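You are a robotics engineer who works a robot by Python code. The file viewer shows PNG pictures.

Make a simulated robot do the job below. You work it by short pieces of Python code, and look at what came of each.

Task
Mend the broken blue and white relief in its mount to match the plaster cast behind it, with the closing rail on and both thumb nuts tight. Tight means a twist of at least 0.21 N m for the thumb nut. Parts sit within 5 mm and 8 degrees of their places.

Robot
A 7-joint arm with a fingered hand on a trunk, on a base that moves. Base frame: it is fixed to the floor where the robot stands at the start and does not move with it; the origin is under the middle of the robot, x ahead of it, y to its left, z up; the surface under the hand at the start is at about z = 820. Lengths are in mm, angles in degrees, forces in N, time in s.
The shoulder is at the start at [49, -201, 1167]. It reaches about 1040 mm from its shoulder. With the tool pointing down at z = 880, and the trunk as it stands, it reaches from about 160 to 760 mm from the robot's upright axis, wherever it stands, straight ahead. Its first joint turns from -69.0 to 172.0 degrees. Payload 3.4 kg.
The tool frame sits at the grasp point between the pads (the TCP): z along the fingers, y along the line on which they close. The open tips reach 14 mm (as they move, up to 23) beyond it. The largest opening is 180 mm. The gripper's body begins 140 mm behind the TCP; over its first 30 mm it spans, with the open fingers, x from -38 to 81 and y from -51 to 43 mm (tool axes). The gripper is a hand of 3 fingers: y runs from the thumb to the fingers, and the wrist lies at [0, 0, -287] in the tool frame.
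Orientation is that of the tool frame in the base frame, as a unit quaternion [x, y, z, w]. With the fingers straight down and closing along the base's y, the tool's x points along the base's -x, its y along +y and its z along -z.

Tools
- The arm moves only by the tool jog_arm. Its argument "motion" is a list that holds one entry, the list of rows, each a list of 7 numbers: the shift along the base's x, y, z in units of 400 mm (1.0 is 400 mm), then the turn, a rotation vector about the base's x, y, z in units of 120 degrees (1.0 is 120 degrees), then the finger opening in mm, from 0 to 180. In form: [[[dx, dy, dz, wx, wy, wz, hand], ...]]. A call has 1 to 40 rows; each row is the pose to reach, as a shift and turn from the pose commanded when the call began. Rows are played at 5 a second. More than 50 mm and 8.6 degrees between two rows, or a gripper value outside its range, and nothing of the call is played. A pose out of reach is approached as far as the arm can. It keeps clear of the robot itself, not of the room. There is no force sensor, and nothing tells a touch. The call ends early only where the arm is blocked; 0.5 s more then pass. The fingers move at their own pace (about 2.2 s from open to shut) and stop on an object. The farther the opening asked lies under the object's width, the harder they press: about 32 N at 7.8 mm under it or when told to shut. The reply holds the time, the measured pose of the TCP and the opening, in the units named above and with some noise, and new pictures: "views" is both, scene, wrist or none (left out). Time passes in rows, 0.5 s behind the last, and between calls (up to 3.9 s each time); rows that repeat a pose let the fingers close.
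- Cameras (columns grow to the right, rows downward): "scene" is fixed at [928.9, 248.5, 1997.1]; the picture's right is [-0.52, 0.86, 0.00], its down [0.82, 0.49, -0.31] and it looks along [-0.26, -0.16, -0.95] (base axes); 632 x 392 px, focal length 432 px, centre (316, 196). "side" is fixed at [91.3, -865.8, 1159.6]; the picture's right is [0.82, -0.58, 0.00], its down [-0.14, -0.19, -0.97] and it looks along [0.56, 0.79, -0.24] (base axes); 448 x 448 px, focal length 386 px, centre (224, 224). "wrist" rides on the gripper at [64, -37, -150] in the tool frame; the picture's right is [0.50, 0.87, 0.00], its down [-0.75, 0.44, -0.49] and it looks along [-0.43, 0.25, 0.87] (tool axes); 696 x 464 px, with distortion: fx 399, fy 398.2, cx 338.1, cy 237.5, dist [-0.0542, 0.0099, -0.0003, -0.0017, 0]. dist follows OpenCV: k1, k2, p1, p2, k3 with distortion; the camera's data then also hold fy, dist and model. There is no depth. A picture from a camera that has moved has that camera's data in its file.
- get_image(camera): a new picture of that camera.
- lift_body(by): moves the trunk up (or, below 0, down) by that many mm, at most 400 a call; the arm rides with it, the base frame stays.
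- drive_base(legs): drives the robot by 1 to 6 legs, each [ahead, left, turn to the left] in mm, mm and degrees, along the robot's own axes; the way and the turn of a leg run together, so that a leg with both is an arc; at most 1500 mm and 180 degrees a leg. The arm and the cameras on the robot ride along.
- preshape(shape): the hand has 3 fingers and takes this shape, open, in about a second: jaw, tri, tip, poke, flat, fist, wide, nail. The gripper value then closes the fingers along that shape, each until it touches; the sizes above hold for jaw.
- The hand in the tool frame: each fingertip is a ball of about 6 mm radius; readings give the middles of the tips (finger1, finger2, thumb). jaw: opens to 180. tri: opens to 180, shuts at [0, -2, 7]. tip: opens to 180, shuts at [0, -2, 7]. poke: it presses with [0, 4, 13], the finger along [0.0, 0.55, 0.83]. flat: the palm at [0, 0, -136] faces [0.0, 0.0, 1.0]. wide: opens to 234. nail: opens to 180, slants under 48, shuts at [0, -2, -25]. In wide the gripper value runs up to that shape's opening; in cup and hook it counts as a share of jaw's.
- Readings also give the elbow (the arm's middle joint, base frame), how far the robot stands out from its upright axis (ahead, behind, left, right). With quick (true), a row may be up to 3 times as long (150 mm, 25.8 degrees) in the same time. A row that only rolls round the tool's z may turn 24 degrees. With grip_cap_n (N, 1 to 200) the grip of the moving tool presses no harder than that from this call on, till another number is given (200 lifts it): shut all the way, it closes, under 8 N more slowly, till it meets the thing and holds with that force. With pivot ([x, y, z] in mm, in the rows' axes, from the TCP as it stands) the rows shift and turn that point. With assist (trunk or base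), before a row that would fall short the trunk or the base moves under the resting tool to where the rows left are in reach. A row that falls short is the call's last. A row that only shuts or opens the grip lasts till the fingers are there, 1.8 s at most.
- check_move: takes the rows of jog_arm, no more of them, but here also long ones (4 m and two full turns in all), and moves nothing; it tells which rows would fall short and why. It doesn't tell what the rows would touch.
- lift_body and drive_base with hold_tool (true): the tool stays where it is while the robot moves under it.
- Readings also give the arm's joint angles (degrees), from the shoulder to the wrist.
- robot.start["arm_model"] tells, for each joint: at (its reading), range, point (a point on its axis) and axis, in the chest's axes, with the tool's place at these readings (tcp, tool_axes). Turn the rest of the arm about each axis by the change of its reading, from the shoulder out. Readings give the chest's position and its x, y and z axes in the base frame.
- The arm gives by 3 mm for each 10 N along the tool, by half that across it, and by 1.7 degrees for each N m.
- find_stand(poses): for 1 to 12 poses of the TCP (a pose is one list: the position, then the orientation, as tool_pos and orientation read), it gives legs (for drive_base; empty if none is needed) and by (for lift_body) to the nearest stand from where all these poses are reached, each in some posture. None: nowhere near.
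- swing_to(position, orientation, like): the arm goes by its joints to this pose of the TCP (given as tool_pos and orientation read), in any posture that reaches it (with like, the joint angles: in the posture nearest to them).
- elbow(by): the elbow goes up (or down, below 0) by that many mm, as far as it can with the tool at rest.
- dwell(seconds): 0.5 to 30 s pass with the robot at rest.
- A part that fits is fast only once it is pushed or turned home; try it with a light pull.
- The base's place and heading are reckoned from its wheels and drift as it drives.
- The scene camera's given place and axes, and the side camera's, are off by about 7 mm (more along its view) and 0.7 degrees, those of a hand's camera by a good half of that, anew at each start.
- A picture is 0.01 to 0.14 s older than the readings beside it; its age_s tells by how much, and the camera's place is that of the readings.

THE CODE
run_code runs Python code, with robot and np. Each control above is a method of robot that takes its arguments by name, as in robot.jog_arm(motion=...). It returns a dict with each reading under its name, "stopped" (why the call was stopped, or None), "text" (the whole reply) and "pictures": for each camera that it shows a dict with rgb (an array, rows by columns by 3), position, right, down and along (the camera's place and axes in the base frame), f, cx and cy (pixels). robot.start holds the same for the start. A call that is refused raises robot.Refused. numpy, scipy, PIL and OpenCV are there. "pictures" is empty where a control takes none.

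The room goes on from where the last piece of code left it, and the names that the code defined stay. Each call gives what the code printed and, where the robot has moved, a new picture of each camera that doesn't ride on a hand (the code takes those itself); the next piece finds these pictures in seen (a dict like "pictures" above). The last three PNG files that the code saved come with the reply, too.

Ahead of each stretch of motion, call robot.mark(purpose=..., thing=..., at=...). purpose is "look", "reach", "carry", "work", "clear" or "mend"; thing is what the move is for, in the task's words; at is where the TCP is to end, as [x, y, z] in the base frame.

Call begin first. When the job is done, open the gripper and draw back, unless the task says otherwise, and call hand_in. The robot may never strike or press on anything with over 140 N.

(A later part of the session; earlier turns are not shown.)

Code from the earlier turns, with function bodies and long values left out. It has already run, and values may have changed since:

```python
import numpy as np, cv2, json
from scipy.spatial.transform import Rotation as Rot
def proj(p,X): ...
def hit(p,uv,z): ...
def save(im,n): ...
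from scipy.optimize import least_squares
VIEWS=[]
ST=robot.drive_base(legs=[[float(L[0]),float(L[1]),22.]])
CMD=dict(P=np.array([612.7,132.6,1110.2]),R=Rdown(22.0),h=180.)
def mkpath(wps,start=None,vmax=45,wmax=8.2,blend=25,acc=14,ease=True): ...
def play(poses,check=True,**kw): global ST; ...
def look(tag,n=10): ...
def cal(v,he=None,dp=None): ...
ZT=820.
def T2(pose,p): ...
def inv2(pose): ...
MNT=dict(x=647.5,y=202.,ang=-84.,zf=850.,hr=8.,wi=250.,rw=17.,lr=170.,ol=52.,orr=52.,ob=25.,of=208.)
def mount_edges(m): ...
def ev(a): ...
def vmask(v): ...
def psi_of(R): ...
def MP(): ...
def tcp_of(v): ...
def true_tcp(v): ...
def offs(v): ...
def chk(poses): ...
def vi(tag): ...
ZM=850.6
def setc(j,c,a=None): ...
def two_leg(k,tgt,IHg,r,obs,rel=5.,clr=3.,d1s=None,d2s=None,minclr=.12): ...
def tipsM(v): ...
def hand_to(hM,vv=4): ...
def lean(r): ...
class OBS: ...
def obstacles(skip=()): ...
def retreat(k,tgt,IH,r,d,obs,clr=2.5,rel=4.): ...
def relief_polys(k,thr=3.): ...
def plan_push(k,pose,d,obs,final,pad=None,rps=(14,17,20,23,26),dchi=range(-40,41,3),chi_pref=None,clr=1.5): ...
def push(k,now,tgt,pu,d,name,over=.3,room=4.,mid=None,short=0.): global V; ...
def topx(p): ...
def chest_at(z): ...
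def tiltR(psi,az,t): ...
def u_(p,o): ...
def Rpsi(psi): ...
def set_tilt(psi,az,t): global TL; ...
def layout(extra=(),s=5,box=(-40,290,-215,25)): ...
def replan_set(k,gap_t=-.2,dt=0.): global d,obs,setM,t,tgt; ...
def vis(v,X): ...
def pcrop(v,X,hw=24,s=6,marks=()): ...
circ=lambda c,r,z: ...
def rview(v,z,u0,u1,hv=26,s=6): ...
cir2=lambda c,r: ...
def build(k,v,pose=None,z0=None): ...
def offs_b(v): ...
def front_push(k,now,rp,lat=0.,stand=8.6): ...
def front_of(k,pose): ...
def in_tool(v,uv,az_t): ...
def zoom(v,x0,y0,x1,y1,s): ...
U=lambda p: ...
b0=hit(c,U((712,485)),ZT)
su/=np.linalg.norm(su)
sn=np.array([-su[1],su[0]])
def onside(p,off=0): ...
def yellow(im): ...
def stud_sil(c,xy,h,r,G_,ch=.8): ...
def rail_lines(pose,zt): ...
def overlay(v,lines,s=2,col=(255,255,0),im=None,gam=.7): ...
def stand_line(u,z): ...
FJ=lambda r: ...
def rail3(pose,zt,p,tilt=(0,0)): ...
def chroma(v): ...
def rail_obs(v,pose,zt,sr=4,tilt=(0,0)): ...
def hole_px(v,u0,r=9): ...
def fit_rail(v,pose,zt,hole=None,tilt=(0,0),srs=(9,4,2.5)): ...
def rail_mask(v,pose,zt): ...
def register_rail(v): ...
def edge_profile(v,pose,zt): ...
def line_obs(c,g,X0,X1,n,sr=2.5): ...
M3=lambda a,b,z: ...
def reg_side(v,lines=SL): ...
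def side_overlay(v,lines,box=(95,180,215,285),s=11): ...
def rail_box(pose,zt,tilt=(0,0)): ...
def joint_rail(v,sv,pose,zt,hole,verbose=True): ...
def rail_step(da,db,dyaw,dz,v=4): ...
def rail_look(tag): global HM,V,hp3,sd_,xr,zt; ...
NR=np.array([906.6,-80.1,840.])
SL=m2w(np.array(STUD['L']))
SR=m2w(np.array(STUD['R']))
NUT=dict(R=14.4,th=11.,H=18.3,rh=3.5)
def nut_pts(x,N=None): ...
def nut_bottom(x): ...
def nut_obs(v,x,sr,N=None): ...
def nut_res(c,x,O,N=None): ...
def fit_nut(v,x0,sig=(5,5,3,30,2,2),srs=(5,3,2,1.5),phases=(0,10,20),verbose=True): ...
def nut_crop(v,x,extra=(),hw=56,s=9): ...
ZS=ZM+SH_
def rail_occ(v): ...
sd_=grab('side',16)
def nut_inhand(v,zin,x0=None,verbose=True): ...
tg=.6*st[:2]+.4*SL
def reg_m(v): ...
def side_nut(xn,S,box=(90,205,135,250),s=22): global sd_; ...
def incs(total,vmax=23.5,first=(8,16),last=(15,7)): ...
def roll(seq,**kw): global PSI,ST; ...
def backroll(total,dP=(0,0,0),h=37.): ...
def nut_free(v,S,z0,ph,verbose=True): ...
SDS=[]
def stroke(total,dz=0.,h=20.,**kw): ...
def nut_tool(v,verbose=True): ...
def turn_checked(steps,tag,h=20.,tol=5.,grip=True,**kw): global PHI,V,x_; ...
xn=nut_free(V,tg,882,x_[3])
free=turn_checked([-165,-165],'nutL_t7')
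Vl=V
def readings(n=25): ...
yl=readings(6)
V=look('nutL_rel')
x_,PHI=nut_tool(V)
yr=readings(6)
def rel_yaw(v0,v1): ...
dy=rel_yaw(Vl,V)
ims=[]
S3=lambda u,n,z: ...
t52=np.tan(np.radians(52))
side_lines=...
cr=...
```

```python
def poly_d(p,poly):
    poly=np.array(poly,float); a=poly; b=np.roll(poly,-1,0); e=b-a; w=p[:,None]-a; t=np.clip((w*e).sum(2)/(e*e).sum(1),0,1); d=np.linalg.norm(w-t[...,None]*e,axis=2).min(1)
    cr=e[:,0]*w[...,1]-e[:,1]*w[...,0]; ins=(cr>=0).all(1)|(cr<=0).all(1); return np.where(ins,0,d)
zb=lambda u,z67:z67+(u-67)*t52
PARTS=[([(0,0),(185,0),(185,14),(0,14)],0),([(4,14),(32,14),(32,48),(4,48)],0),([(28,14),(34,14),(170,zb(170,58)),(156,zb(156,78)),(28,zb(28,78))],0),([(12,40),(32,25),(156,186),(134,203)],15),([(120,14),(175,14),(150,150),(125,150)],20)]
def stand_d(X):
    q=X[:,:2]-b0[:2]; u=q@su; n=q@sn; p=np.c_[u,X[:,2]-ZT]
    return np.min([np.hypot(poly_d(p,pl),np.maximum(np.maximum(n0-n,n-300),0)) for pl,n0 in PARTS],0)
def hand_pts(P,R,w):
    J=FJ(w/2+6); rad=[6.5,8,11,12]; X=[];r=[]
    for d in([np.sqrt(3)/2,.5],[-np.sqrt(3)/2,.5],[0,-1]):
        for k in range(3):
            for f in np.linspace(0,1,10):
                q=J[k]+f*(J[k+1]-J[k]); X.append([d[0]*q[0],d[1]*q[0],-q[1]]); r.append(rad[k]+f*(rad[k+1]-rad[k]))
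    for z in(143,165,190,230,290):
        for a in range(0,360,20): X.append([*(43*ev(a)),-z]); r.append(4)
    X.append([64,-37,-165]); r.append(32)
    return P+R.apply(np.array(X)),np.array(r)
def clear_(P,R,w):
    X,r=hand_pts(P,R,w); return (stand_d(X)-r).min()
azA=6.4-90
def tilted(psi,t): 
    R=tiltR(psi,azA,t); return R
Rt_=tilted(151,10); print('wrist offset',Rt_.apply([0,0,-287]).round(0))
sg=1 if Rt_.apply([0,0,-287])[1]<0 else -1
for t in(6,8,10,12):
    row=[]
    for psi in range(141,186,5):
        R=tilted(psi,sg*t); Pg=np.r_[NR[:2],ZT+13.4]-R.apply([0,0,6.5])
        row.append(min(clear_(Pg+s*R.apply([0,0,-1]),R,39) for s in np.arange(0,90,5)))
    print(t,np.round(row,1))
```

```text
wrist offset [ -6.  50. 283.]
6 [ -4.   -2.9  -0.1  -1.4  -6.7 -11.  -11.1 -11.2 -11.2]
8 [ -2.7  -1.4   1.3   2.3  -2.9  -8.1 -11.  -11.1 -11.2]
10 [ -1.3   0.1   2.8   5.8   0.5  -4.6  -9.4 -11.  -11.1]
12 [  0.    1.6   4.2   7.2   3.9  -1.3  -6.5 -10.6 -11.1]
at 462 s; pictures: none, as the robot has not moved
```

```python
for v in VIEWS:
    if 'cmd' in v and np.linalg.norm(v['cmd']['P'][:2]-NR[:2])<230: print(v['tag'],v['cmd']['P'].round(0),offs(v)[0].round(1),(np.array(v['st']['tool_pos'])-v['cmd']['P']).round(1),v['st']['robot x, y, heading'])
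RG=tilted(156,-11); ax=RG.apply([0,0,-1]); away=np.r_[-sn,0]
PG=np.r_[NR[:2],ZT+13.4]-RG.apply([0,0,6.5]); oR=np.array([-1.8,1.2,1.1])
Ph=PG+42*ax+12*away-oR
w=[dict(P=CMD['P']+[0,0,44],h=42,v=22,b=14),dict(P=[770,-128,935],R=tilted(140,-7),h=40,v=44,b=70),dict(P=Ph+30*ax+10*away-[12,0,0],R=RG,h=39,v=34,b=20),dict(P=Ph,v=18)]
ps=mkpath(w); print(len(ps),chk(ps))
print(np.array([np.r_[p[0],psi_of(p[1])%360,p[2],clear_(p[0]+oR,p[1],p[2])] for p in ps]).round(0))
print(chk(ps+[(PG-oR,RG,39.)]))
```

```text
G_hover [ 776. -265.  900.] [-0.3  2.6 -0.4] [-2.4  1.8 -1.2] [84.7, 142.7, 21.9]
G_grip [ 775. -266.  838.] [-1.3  1.2 -0.5] [-1.5  1.  -0.6] [84.7, 142.7, 21.9]
H_hover [ 888. -271.  900.] [-0.7  1.6 -0. ] [-0.3  0.7  0.7] [84.7, 142.8, 21.9]
H_grip [ 887. -270.  838.] [-1.7  2.9  0.4] [-2.   0.9  1. ] [84.7, 142.7, 21.9]
rail_hover [778.  84. 904.] [-0.6  2.6 -0.1] [-1.5  2.2 -0. ] [84.7, 142.7, 21.9]
rail_grip [777.  84. 837.] [-2.3  2.2 -0.1] [-1.3  0.4 -0.7] [84.7, 142.7, 21.9]
20 ok
[[ 462.  206.  893.   57.   38.  316.]
 [ 462.  206.  914.   57.   41.  321.]
 [ 471.  196.  925.   59.   42.  318.]
 [ 495.  170.  926.   66.   42.  301.]
 [ 525.  138.  927.   74.   42.  272.]
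 [ 554.  106.  928.   82.   41.  244.]
 [ 584.   74.  929.   90.   41.  216.]
 [ 613.   42.  930.   98.   41.  190.]
 [ 643.   10.  931.  106.   41.  166.]
 [ 672.  -22.  932.  114.   41.  143.]
 [ 702.  -54.  933.  122.   40.  121.]
 [ 732.  -86.  934.  130.   40.  100.]
 [ 764. -109.  933.  137.   40.   84.]
 [ 793. -120.  930.  142.   40.   73.]
 [ 824. -123.  925.  147.   40.   67.]
 [ 857. -121.  919.  151.   39.   57.]
 [ 888. -119.  913.  155.   39.   44.]
 [ 902. -114.  904.  156.   39.   35.]
 [ 908. -107.  889.  156.   39.   26.]
 [ 911. -102.  881.  156.   39.   22.]]
ok
at 462 s; pictures: scene, side
```

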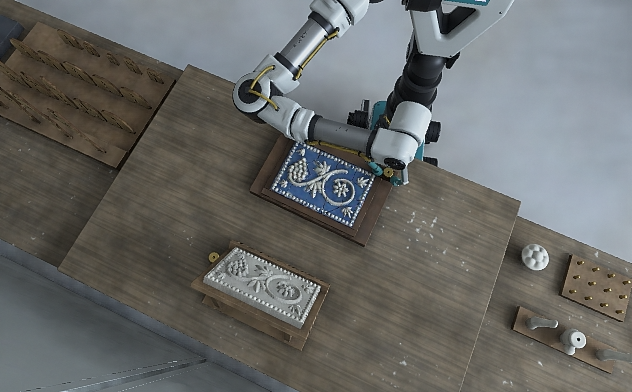

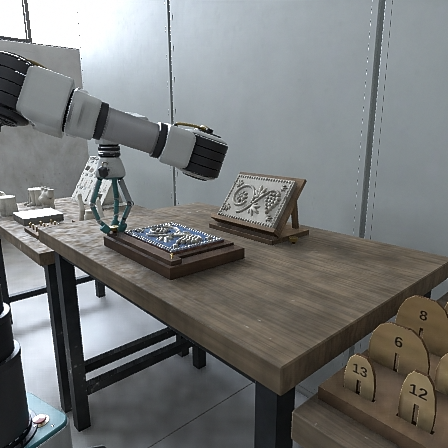

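```python
oR=np.array([-1.4,2.0,0.2]); Ph=PG+42*ax+12*away-oR
robot.mark(purpose='reach',thing='right thumb nut',at=list(PG-oR))
w=[dict(P=CMD['P']+[0,0,3],h=41,v=5,b=1),dict(P=CMD['P']+[0,0,44],h=42,v=22,b=14),dict(P=[770,-128,935],R=tilted(140,-7),h=40,v=44,b=70),dict(P=Ph+30*ax+10*away-[12,0,0],R=RG,h=39,v=34,b=20),dict(P=Ph,v=18)]
ps=mkpath(w); play(ps)
V=look('nutR_hover'); print(ST['fingertips'])
xr_=fit_nut(V,np.r_[NR[:2],839.8,0,0,0],sig=(6,6,3,60,.5,.5),srs=(7,4,2,1.5)); P,R=true_tcp(V); print('P',P.round(1),'nut',xr_[:3].round(1))
save(overlay(V,side_lines+[circ(NR[:2],14,839.8)],col=(255,0,0)),'o1.png'); save(nut_crop(V,xr_),'o2.png')
```

```text
t 467.4 rows 21 cmd [ 910.4 -103.2  882.3] err [-1.5  1.8 -0.1] [-0.   0.2 -0.4] w 38.4 q [ 81  47 -68  23 -95  90 -39] chest [107.2, 143.8, 1225.2] 
[[21.0, 13.1, 8.5], [-22.1, 13.4, 7.4], [-0.7, -26.3, 6.8]]
nut [ 9.0672e+02 -7.9520e+01  8.3993e+02  6.2800e+00  3.0000e-02 -2.0000e-02] n 29 med 0.07 sd [0.22 0.23 0.55 1.83 0.47 0.47]
P [ 909.7 -101.3  882.7] nut [906.7 -79.5 839.9]
at 467 s; pictures: scene, side, o1.png, o2.png
```

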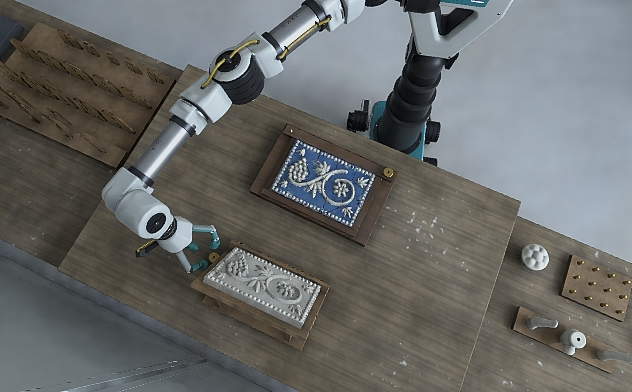

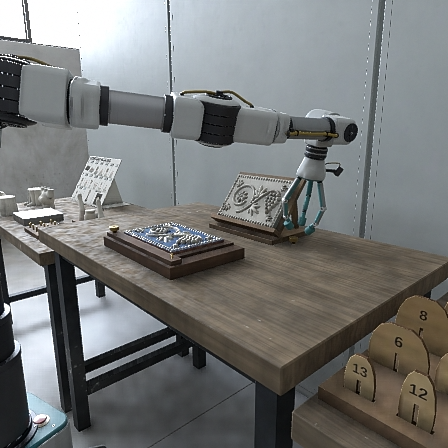

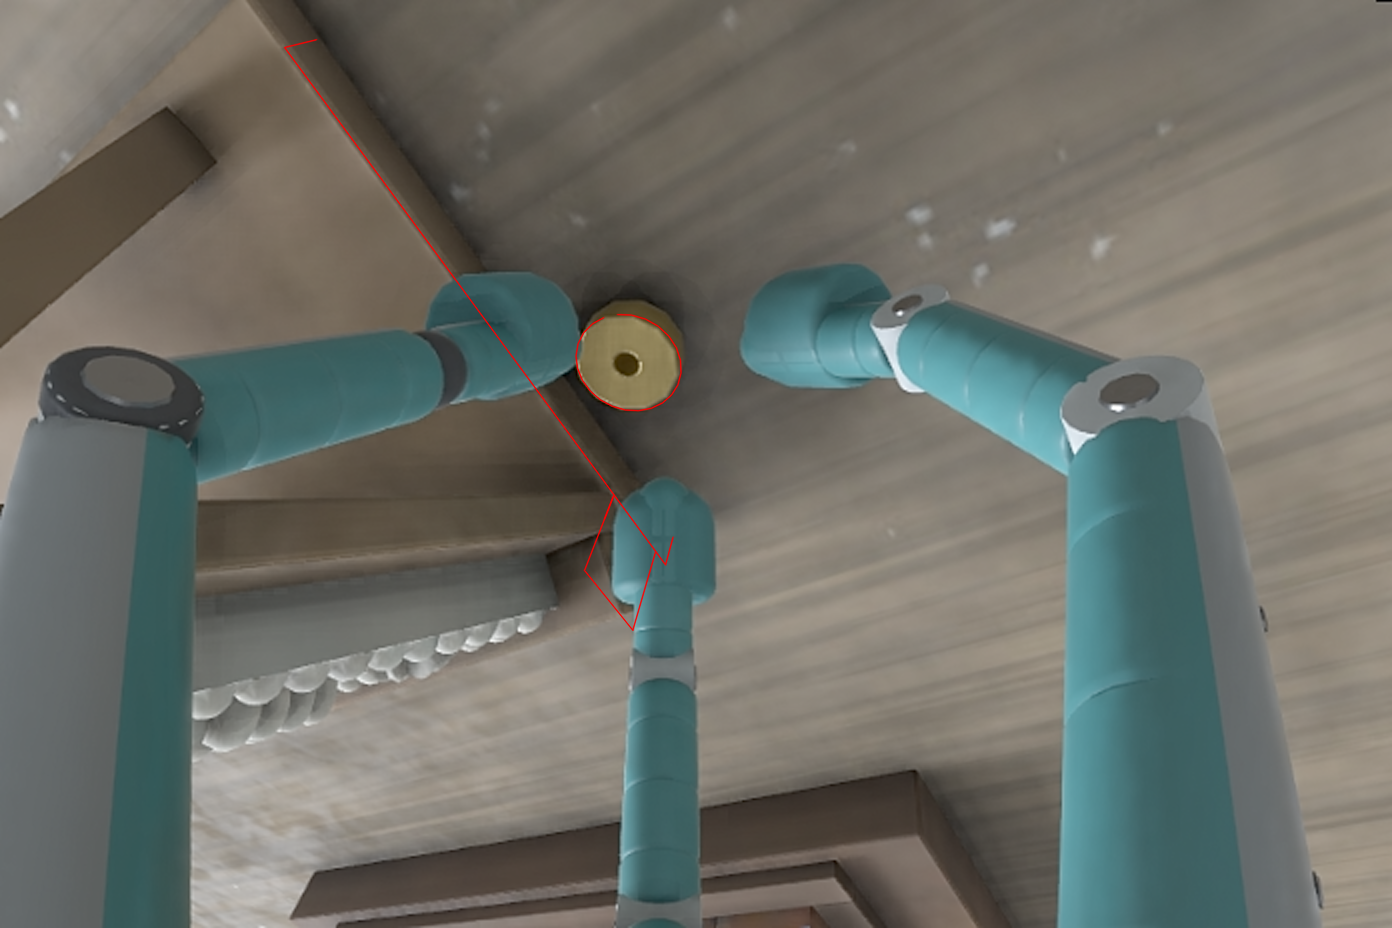

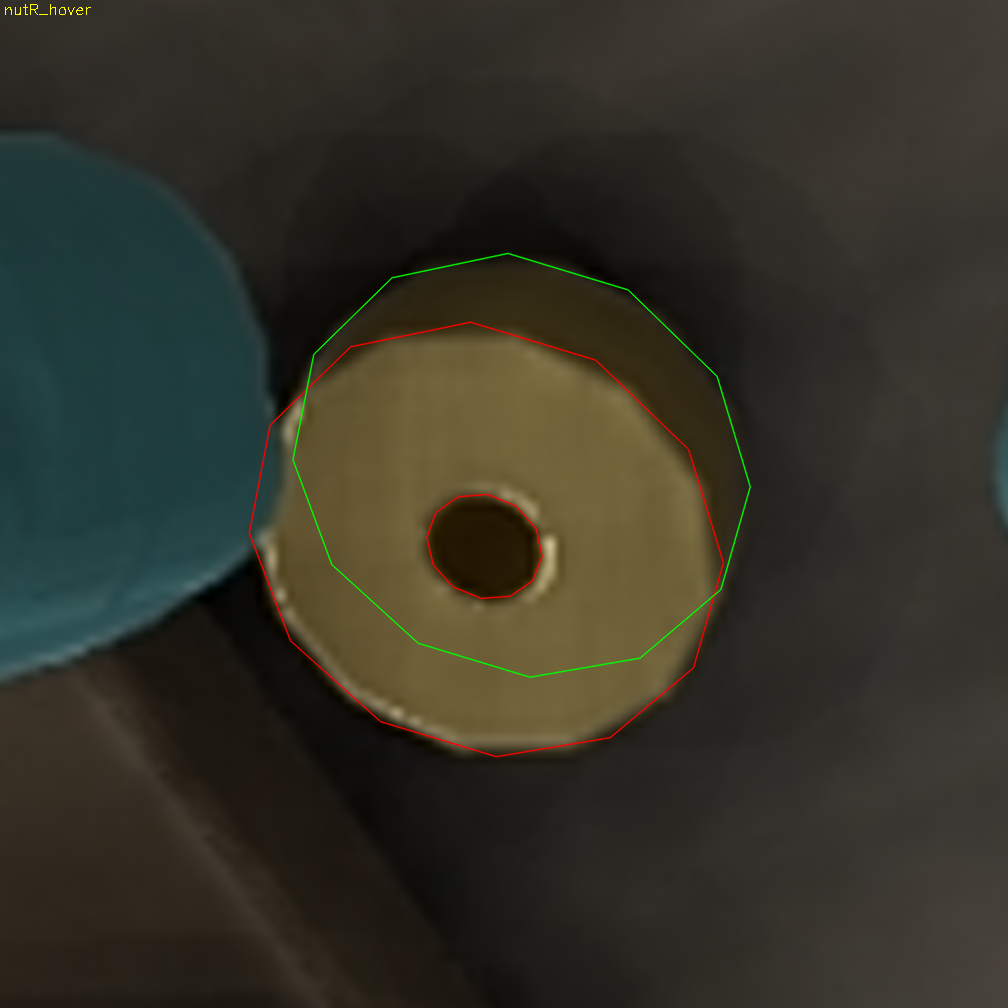

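```python
for ph in(0,5,10,15,20,25): fit_nut(V,np.r_[xr_[:3],ph,0,0],sig=(1,1,1,60,.5,.5),srs=(2,1.5),phases=(0,))
oR=P-CMD['P']; oR[2]=.3; print(oR)
PG=np.r_[xr_[:2],ZT+13.4]-RG.apply([-.4,.2,6.5])
ps=mkpath([dict(P=PG+21*ax+1.5*away-oR,v=13,b=5),dict(P=PG+.7*away-oR,v=7)])
print([round(clear_(p[0]+oR,p[1],39),1) for p in ps]); play(ps)
V=look('nutR_pre'); xr_=fit_nut(V,xr_,sig=(3,3,1,60,.5,.5)); P,R=true_tcp(V); print('in tool',R.inv().apply(xr_[:3]-P).round(2),'rim centre in tool',R.inv().apply(xr_[:3]-[0,0,5]-P).round(2))
T_=P+R.apply(np.array(ST['fingertips'])); print('tips under nut top',(xr_[2]-T_[:,2]).round(1),'r',np.linalg.norm(T_[:,:2]-xr_[:2],axis=1).round(1))
save(overlay(V,side_lines,col=(255,0,0)),'o1.png'); save(nut_crop(V,xr_),'o2.png')
```

```text
nut [ 9.0656e+02 -7.9240e+01  8.3933e+02 -3.6700e+00 -3.0000e-02 -7.0000e-02] n 28 med 0.09 sd [0.21 0.21 0.5  1.93 0.47 0.47]
nut [ 9.0669e+02 -7.9430e+01  8.3974e+02 -3.8800e+00  0.0000e+00 -5.0000e-02] n 30 med 0.08 sd [0.22 0.23 0.55 1.67 0.46 0.47]
nut [ 9.0671e+02 -7.9500e+01  8.3991e+02  8.4200e+00  3.0000e-02 -1.0000e-02] n 29 med 0.06 sd [0.19 0.2  0.46 1.83 0.47 0.47]
nut [ 9.0674e+02 -7.9520e+01  8.3991e+02  2.3820e+01 -1.0000e-02  3.0000e-02] n 30 med 0.08 sd [0.21 0.23 0.52 1.63 0.47 0.46]
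nut [ 9.0658e+02 -7.9270e+01  8.3939e+02  2.6410e+01 -4.0000e-02 -6.0000e-02] n 28 med 0.08 sd [0.21 0.21 0.51 1.92 0.47 0.47]
nut [ 9.0656e+02 -7.9230e+01  8.3931e+02  2.6110e+01 -3.0000e-02 -8.0000e-02] n 28 med 0.09 sd [0.21 0.21 0.51 1.93 0.47 0.47]
[-0.65929386  1.96504236  0.3       ]
[np.float64(16.7), np.float64(10.9), np.float64(9.4), np.float64(9.8), np.float64(8.9), np.float64(6.8)]
t 469.2 rows 6 cmd [908.  -83.6 841. ] err [-2.2  0.5  0.9] [-0.2  0.1 -0.1] w 38.4 q [ 77  46 -67  25 -94  86 -37] chest [107.2, 144.0, 1225.2] 
nut [ 9.0602e+02 -7.9880e+01  8.4038e+02  2.6110e+01  4.0000e-02 -3.0000e-02] n 34 med 0.06 sd [0.13 0.13 0.29 1.28 0.44 0.43]
in tool [-0.88 -1.39  3.71] rim centre in tool [-0.05 -0.93  8.62]
tips under nut top [9.7 1.4 0.8] r [24.9 26.1 25.1]
at 469 s; pictures: scene, side, o1.png, o2.png
```

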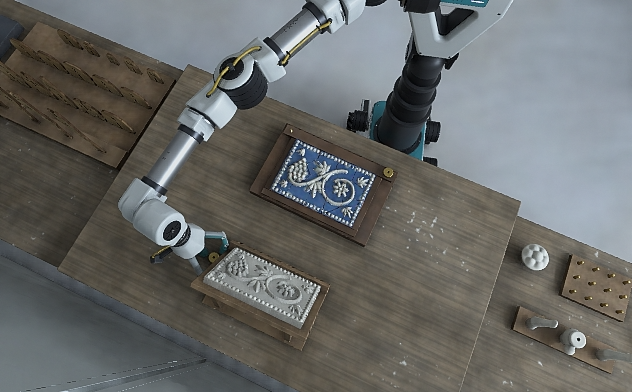

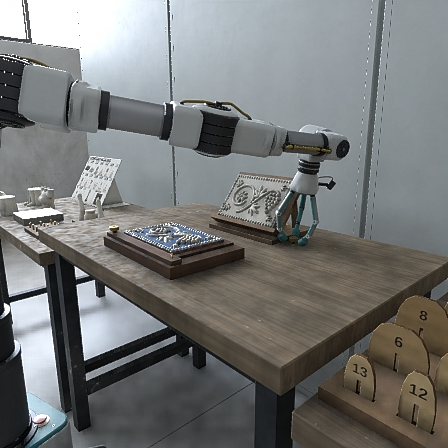

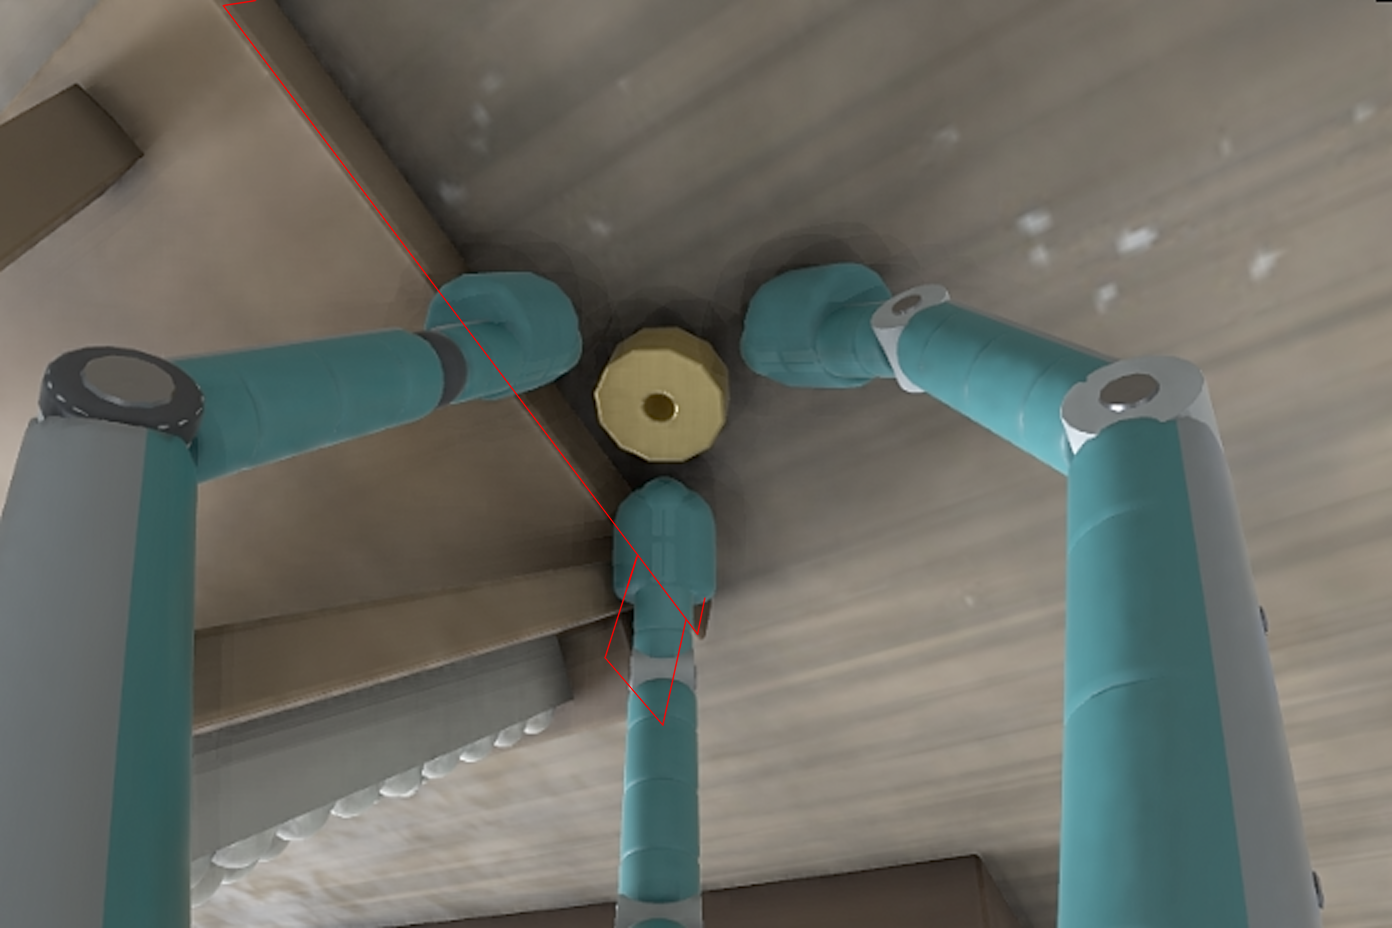

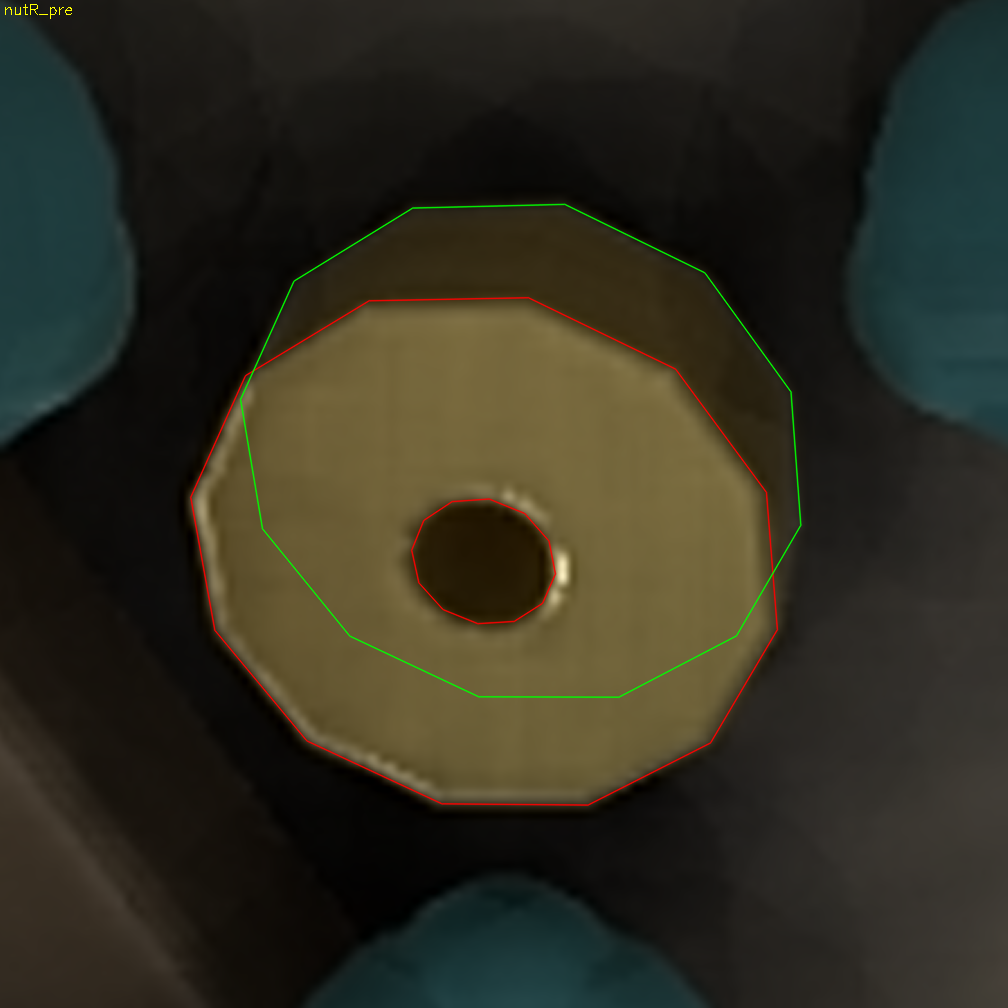

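```python
d=R.apply([.4,-1.0,0]); d[2]=0; P1=CMD['P']+d
play([(P1-[0,0,.7],RG,34.),(P1-[0,0,2.0],RG,30.),(P1-[0,0,2.0],RG,20.)],grip_cap_n=12)
V=look('nutR_grip'); xr_=fit_nut(V,xr_,sig=(3,3,1,60,4,4)); P,R=true_tcp(V); print('in tool',R.inv().apply(xr_[:3]-P).round(2),ST['fingertips'])
T_=P+R.apply(np.array(ST['fingertips'])); print('tips under nut top',(xr_[2]-T_[:,2]).round(1),'r',np.linalg.norm(T_[:,:2]-xr_[:2],axis=1).round(1))
save(nut_crop(V,xr_),'o2.png')
```

```text
t 470.5 rows 3 cmd [909.  -83.4 839. ] err [-2.1  1.4  0.6] [-0.1  0.1 -0.3] w 29.9 q [ 77  45 -68  24 -94  86 -38] chest [107.1, 144.1, 1225.2] 
nut [ 9.0676e+02 -7.9830e+01  8.4028e+02  2.7570e+01  2.8000e-01  2.7000e-01] n 24 med 0.07 sd [0.24 0.18 0.49 1.86 1.2  1.28]
in tool [-2.59 -1.38  1.11] [[14.0, 7.7, 5.5], [-15.3, 8.8, 5.5], [0.3, -18.1, 4.9]]
tips under nut top [7.9 3.1 2.7] r [17.7 16.6 17.2]
at 471 s; pictures: scene, side, o2.png
```

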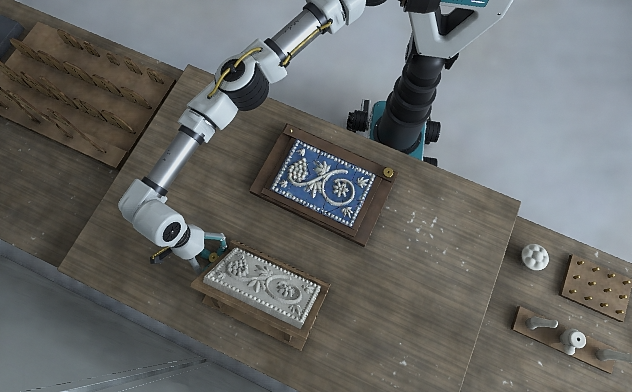

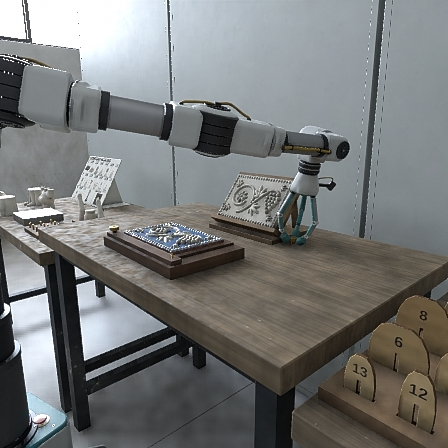

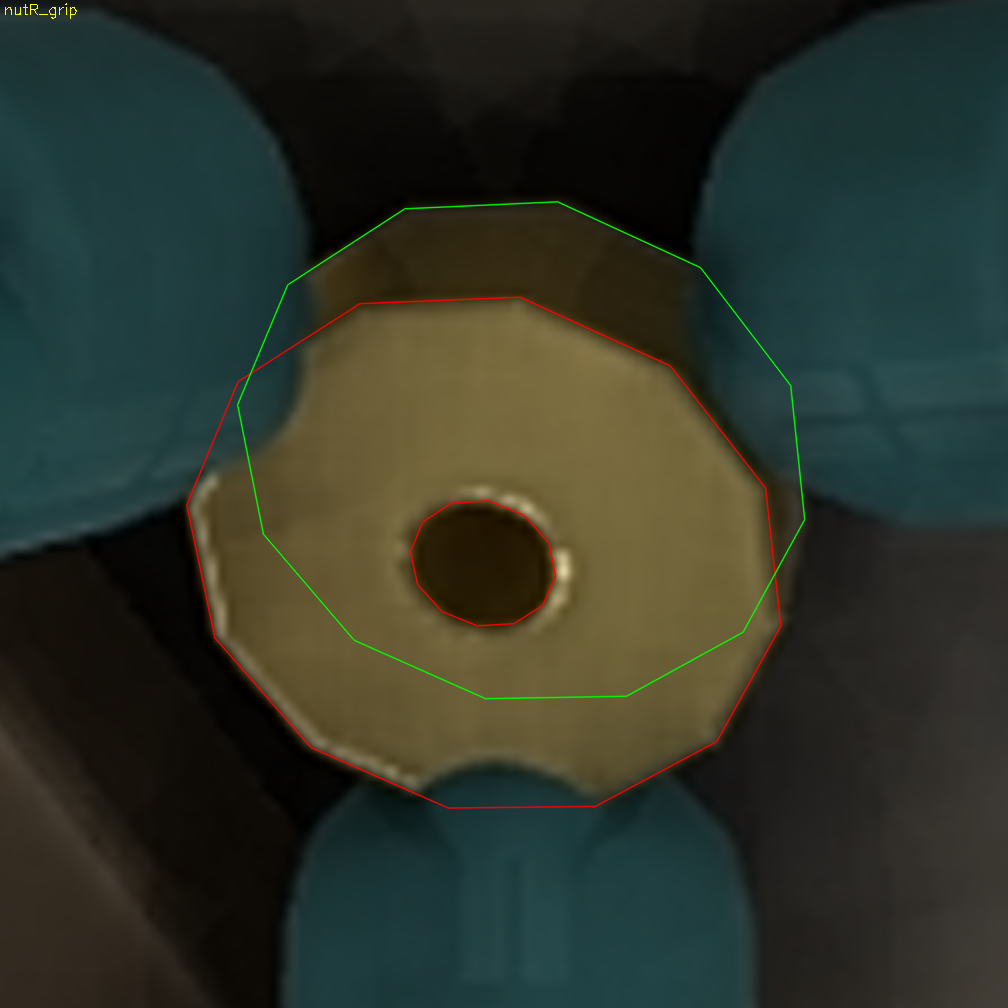

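```python
INH=R.inv().apply(xr_[:3]-P); AXH=R.inv().apply([0,0,1]); PH=xr_[3]-psi_of(R); ZIN=.9
Rz=lambda a:Rot.from_euler('z',a,degrees=True)
RS=Rz(178)*RG; oS=np.array([-1.,2.3,.6])
Ph=np.r_[SR,ZS+34+NUT['H']]-RS.apply(INH)-oS
robot.mark(purpose='carry',thing='right thumb nut',at=list(Ph-[0,0,42]))
P0=CMD['P'].copy()
w=[dict(P=P0+16*ax+3*away,v=12,b=6),dict(P=P0+70*ax+30*away,v=26,b=25),dict(P=[740,-150,930],R=Rz(60)*RG,v=44,b=60),dict(P=Ph,R=RS,v=44)]
ps=mkpath(w); print(len(ps),chk(ps)); print(np.array([np.r_[p[0],psi_of(p[1])%360,clear_(p[0]+oR,p[1],26)] for p in ps]).round(0))
assert min(clear_(p[0]+oR,p[1],26) for p in ps)>6
play(ps)
V=look('nutR_over'); reg_m(V); P,R=true_tcp(V)
def nut_held(v,tsig=3):
    P,R=true_tcp(v); x=fit_nut(v,np.r_[P+R.apply([INH[0],INH[1],ZIN]),psi_of(R)+PH,0,0],sig=(5,5,.05,30,tsig,tsig),phases=(0,))
    print('in tool',R.inv().apply(x[:3]-P).round(2),'px',proj(cal(v),x[:3]).round(2),'tilt',x[4:].round(1),'bottom',nut_bottom(x).round(2)); return x
xn=nut_held(V); print(ST['fingertips'],ST['joint angles'])
save(overlay(V,list(mount_edges(MNT).values()),col=(255,0,0)),'o1.png'); save(nut_crop(V,xn),'o2.png')
save(pcrop(V,np.r_[SR,ZS],hw=24,s=16,marks=[(circ(SR,2.9,ZS),(255,0,0)),(circ(SR,2.9,ZM+12),(0,255,0))]),'o3.png')
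```

```text
29 ok
[[ 909.  -87.  848.  156.   12.]
 [ 910.  -93.  859.  156.   15.]
 [ 912. -106.  878.  156.   26.]
 [ 912. -119.  897.  157.   39.]
 [ 905. -127.  908.  160.   46.]
 [ 885. -130.  911.  167.   50.]
 [ 862. -133.  914.  174.   58.]
 [ 840. -137.  917.  182.   67.]
 [ 817. -140.  920.  190.   73.]
 [ 794. -143.  923.  198.   85.]
 [ 772. -146.  926.  205.  103.]
 [ 750. -148.  928.  213.  122.]
 [ 731. -147.  930.  221.  136.]
 [ 714. -144.  930.  229.  141.]
 [ 697. -140.  930.  237.  146.]
 [ 681. -136.  929.  244.  150.]
 [ 664. -133.  929.  252.  156.]
 [ 647. -129.  929.  260.  165.]
 [ 631. -125.  929.  268.  178.]
 [ 614. -121.  929.  276.  193.]
 [ 598. -117.  928.  283.  211.]
 [ 581. -113.  928.  291.  231.]
 [ 564. -110.  928.  299.  252.]
 [ 548. -106.  928.  307.  274.]
 [ 531. -102.  928.  315.  293.]
 [ 515.  -98.  927.  322.  302.]
 [ 501.  -95.  927.  329.  311.]
 [ 492.  -93.  927.  333.  316.]
 [ 489.  -92.  927.  334.  319.]]
t 477.5 rows 29 cmd [488.8 -92.3 927.1] err [-2.7  2.2  0.3] [ 0.   0.3 -0.2] w 29.2 q [  68   89  -66  134  -96  100 -147] chest [105.2, 143.8, 1225.0] 
reg n 41 ['OB2', 'OF', 'OR', 'Rout'] med 0.09 dp [ 1.44  2.02 -0.16  0.04 -0.02  0.1 ] offs [-0.44  4.27  0.87] -0.13
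nut [ 4.8892e+02 -9.0320e+01  9.2767e+02 -1.5997e+02  2.6000e-01  4.1000e-01] n 23 med 0.09 sd [0.11 0.11 0.05 1.73 1.17 1.68]
in tool [-2.12 -0.8   0.77] px [328.62 209.69] tilt [0.3 0.4] bottom [488.79 -90.24 909.37]
[[14.2, 9.6, 6.1], [-15.3, 8.8, 5.5], [0.2, -16.5, 4.6]] [68.2, 88.6, -66.5, 134.4, -96.2, 99.8, -146.7]
at 478 s; pictures: scene, side, o1.png, o2.png, o3.png
```

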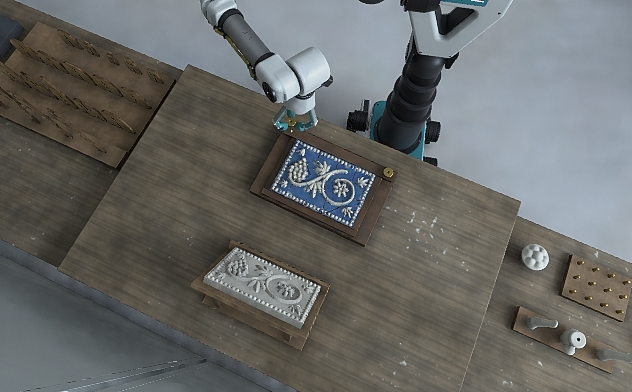

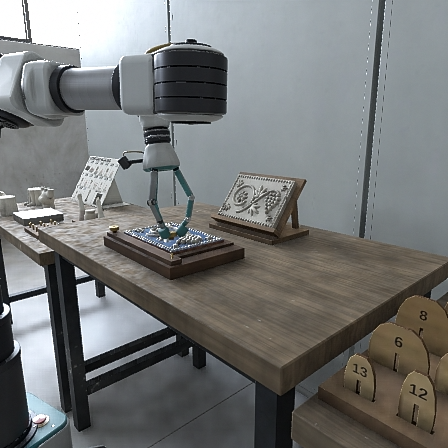

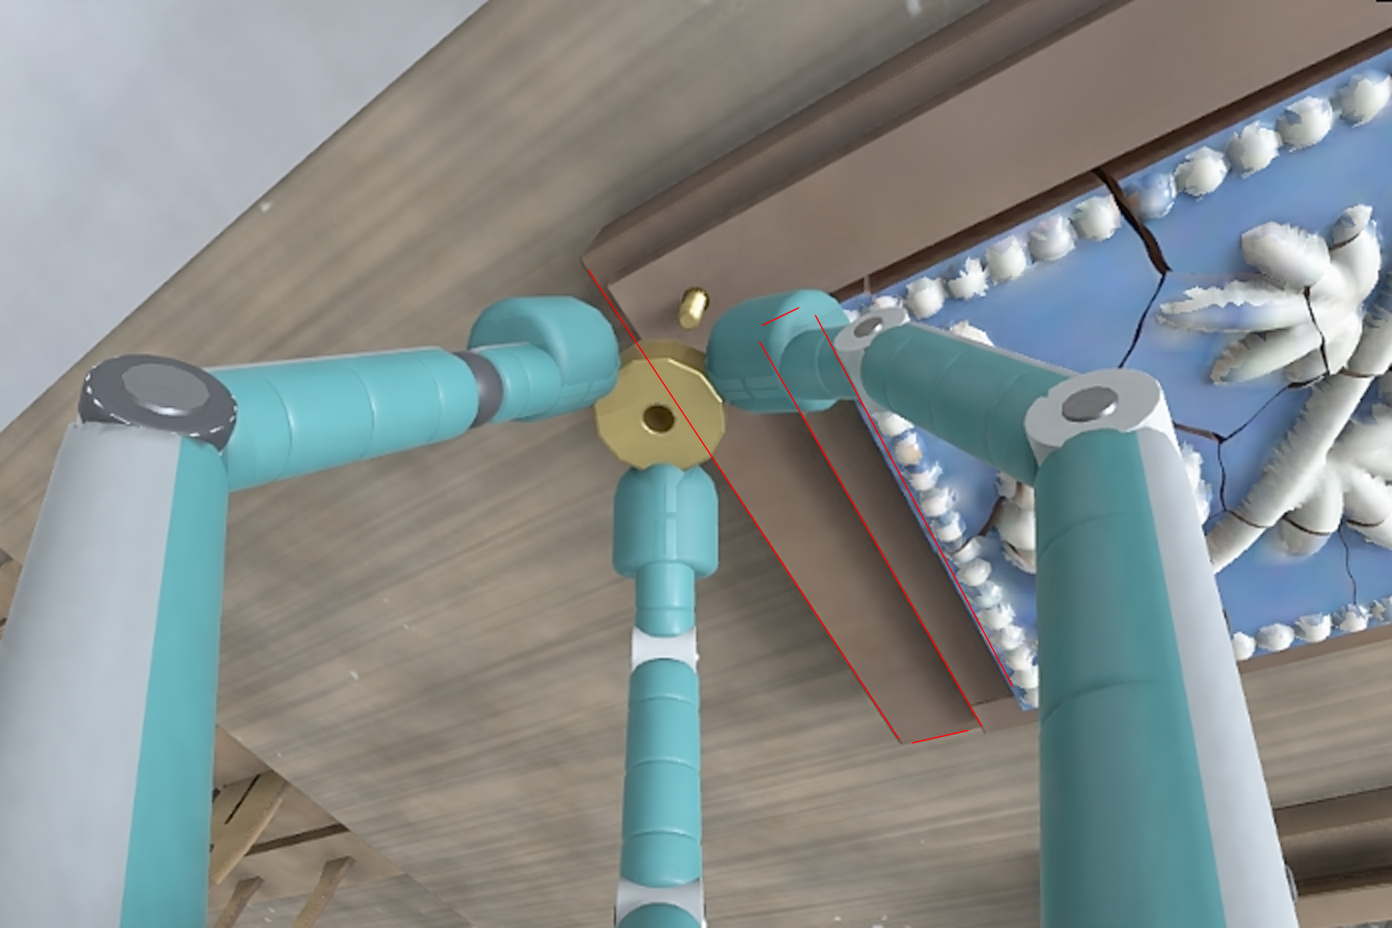

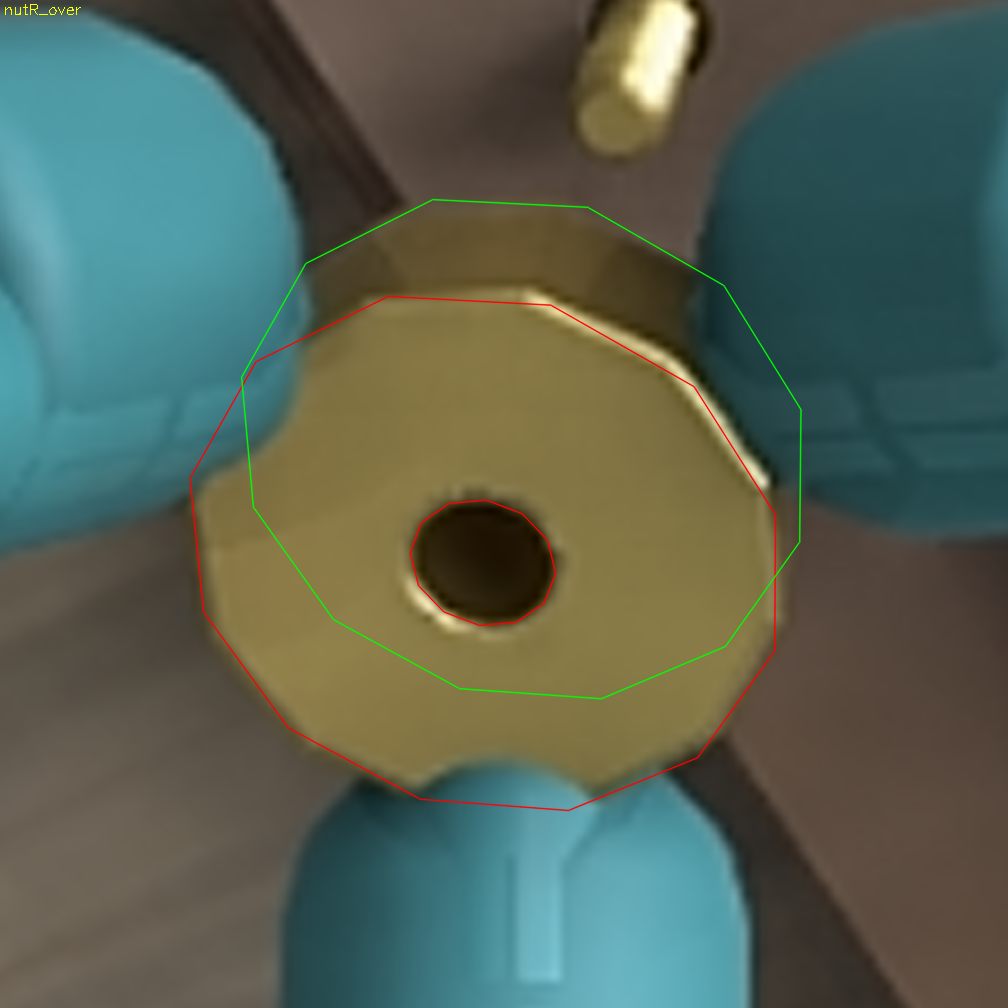

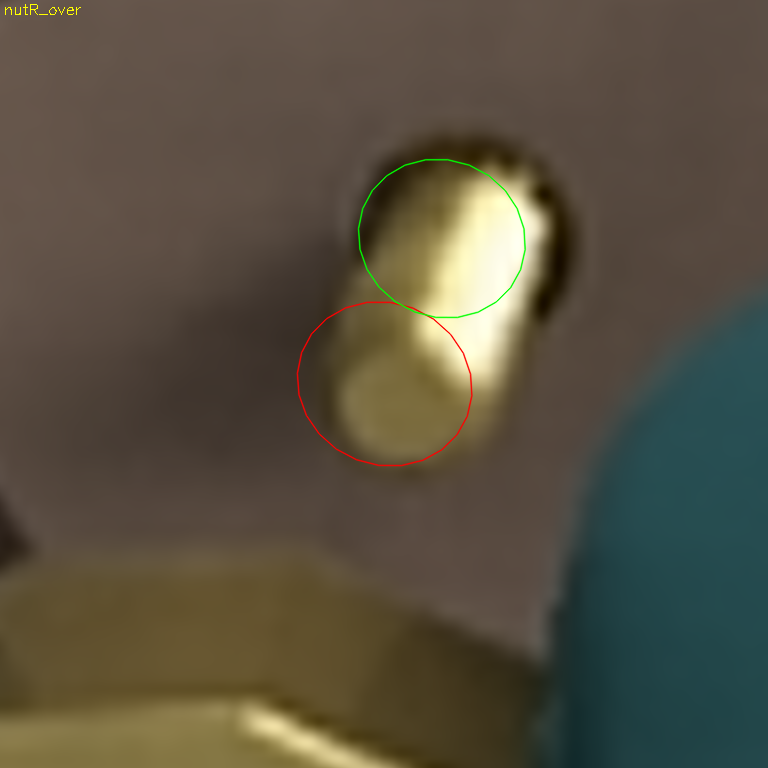

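```python
def nut_held(v,tsig=3):
    global PH
    P,R=true_tcp(v); x=fit_nut(v,np.r_[P+R.apply([INH[0],INH[1],ZIN]),psi_of(R)+PH,0,0],sig=(5,5,.05,60,tsig,tsig),srs=(3,2,1.5,1.5,1.5,1.5),phases=(-6,0,6)); PH=x[3]-psi_of(R)
    print('in tool',R.inv().apply(x[:3]-P).round(2),'px',proj(cal(v),x[:3]).round(2),'tilt',x[4:].round(1),'bottom',nut_bottom(x).round(2)); return x
xn=nut_held(V); save(nut_crop(V,xn),'o3.png')
st=hit(cal(V),proj(cal(V),np.r_[SR,ZS])+np.array([19,16])/16,ZS); print('stud seen',st,SR); tg=st[:2]
nb=nut_bottom(xn); nb[:2]=(nb[:2]+xn[:2])/2; d=tg-nb[:2]; print('d',d)
P1=CMD['P']+np.r_[d,-(nb[2]-ZS-1.2)]
ps=mkpath([dict(P=np.r_[P1[:2],P1[2]+14],v=16,b=6),dict(P=P1,v=8)]); play(ps)
V=look('nutR_low'); reg_m(V); xn=nut_held(V); nb=nut_bottom(xn); print('nut-stud',(nb[:2]-tg).round(2),(xn[:2]-tg).round(2),'gap',round(nb[2]-ZS,2))
BR=(150,228,195,273)
save(side_nut(xn,tg,box=BR),'o2.png'); save(overlay(V,list(mount_edges(MNT).values()),col=(255,0,0)),'o1.png')
```

```text
nut [ 4.8893e+02 -9.0340e+01  9.2767e+02 -1.5750e+02  9.0000e-02  3.3000e-01] n 23 med 0.1 sd [0.1  0.11 0.05 1.75 1.11 1.6 ]
in tool [-2.13 -0.8   0.77] px [328.59 209.72] tilt [0.1 0.3] bottom [488.83 -90.31 909.37]
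stud seen [488.90972894 -92.72159569 874.9       ] [488.16321851 -93.05673986]
d [ 0.03239245 -2.39836065]
t 478.9 rows 4 cmd [488.9 -94.7 893.9] err [-2.7  1.9 -0.7] [-0.   0.2 -0.2] w 29.2 q [  65   89  -69  134 -100   95 -147] chest [105.1, 143.7, 1225.0] 
reg n 41 ['OB2', 'OF', 'OR', 'Rout'] med 0.12 dp [ 1.84  0.59  0.47 -0.01 -0.05  0.03] offs [0.04 3.41 0.94] -0.18
nut [ 4.8952e+02 -9.3730e+01  8.9447e+02 -1.5633e+02 -6.0000e-01 -2.0000e-01] n 23 med 0.08 sd [0.1  0.1  0.05 2.08 1.05 1.45]
in tool [-2.28 -0.81  0.8 ] px [328.41 209.97] tilt [-0.6 -0.2] bottom [489.58 -93.92 876.18]
nut-stud [ 0.67 -1.2 ] [ 0.61 -1.01] gap 1.28
at 479 s; pictures: scene, side, o3.png, o2.png, o1.png
```

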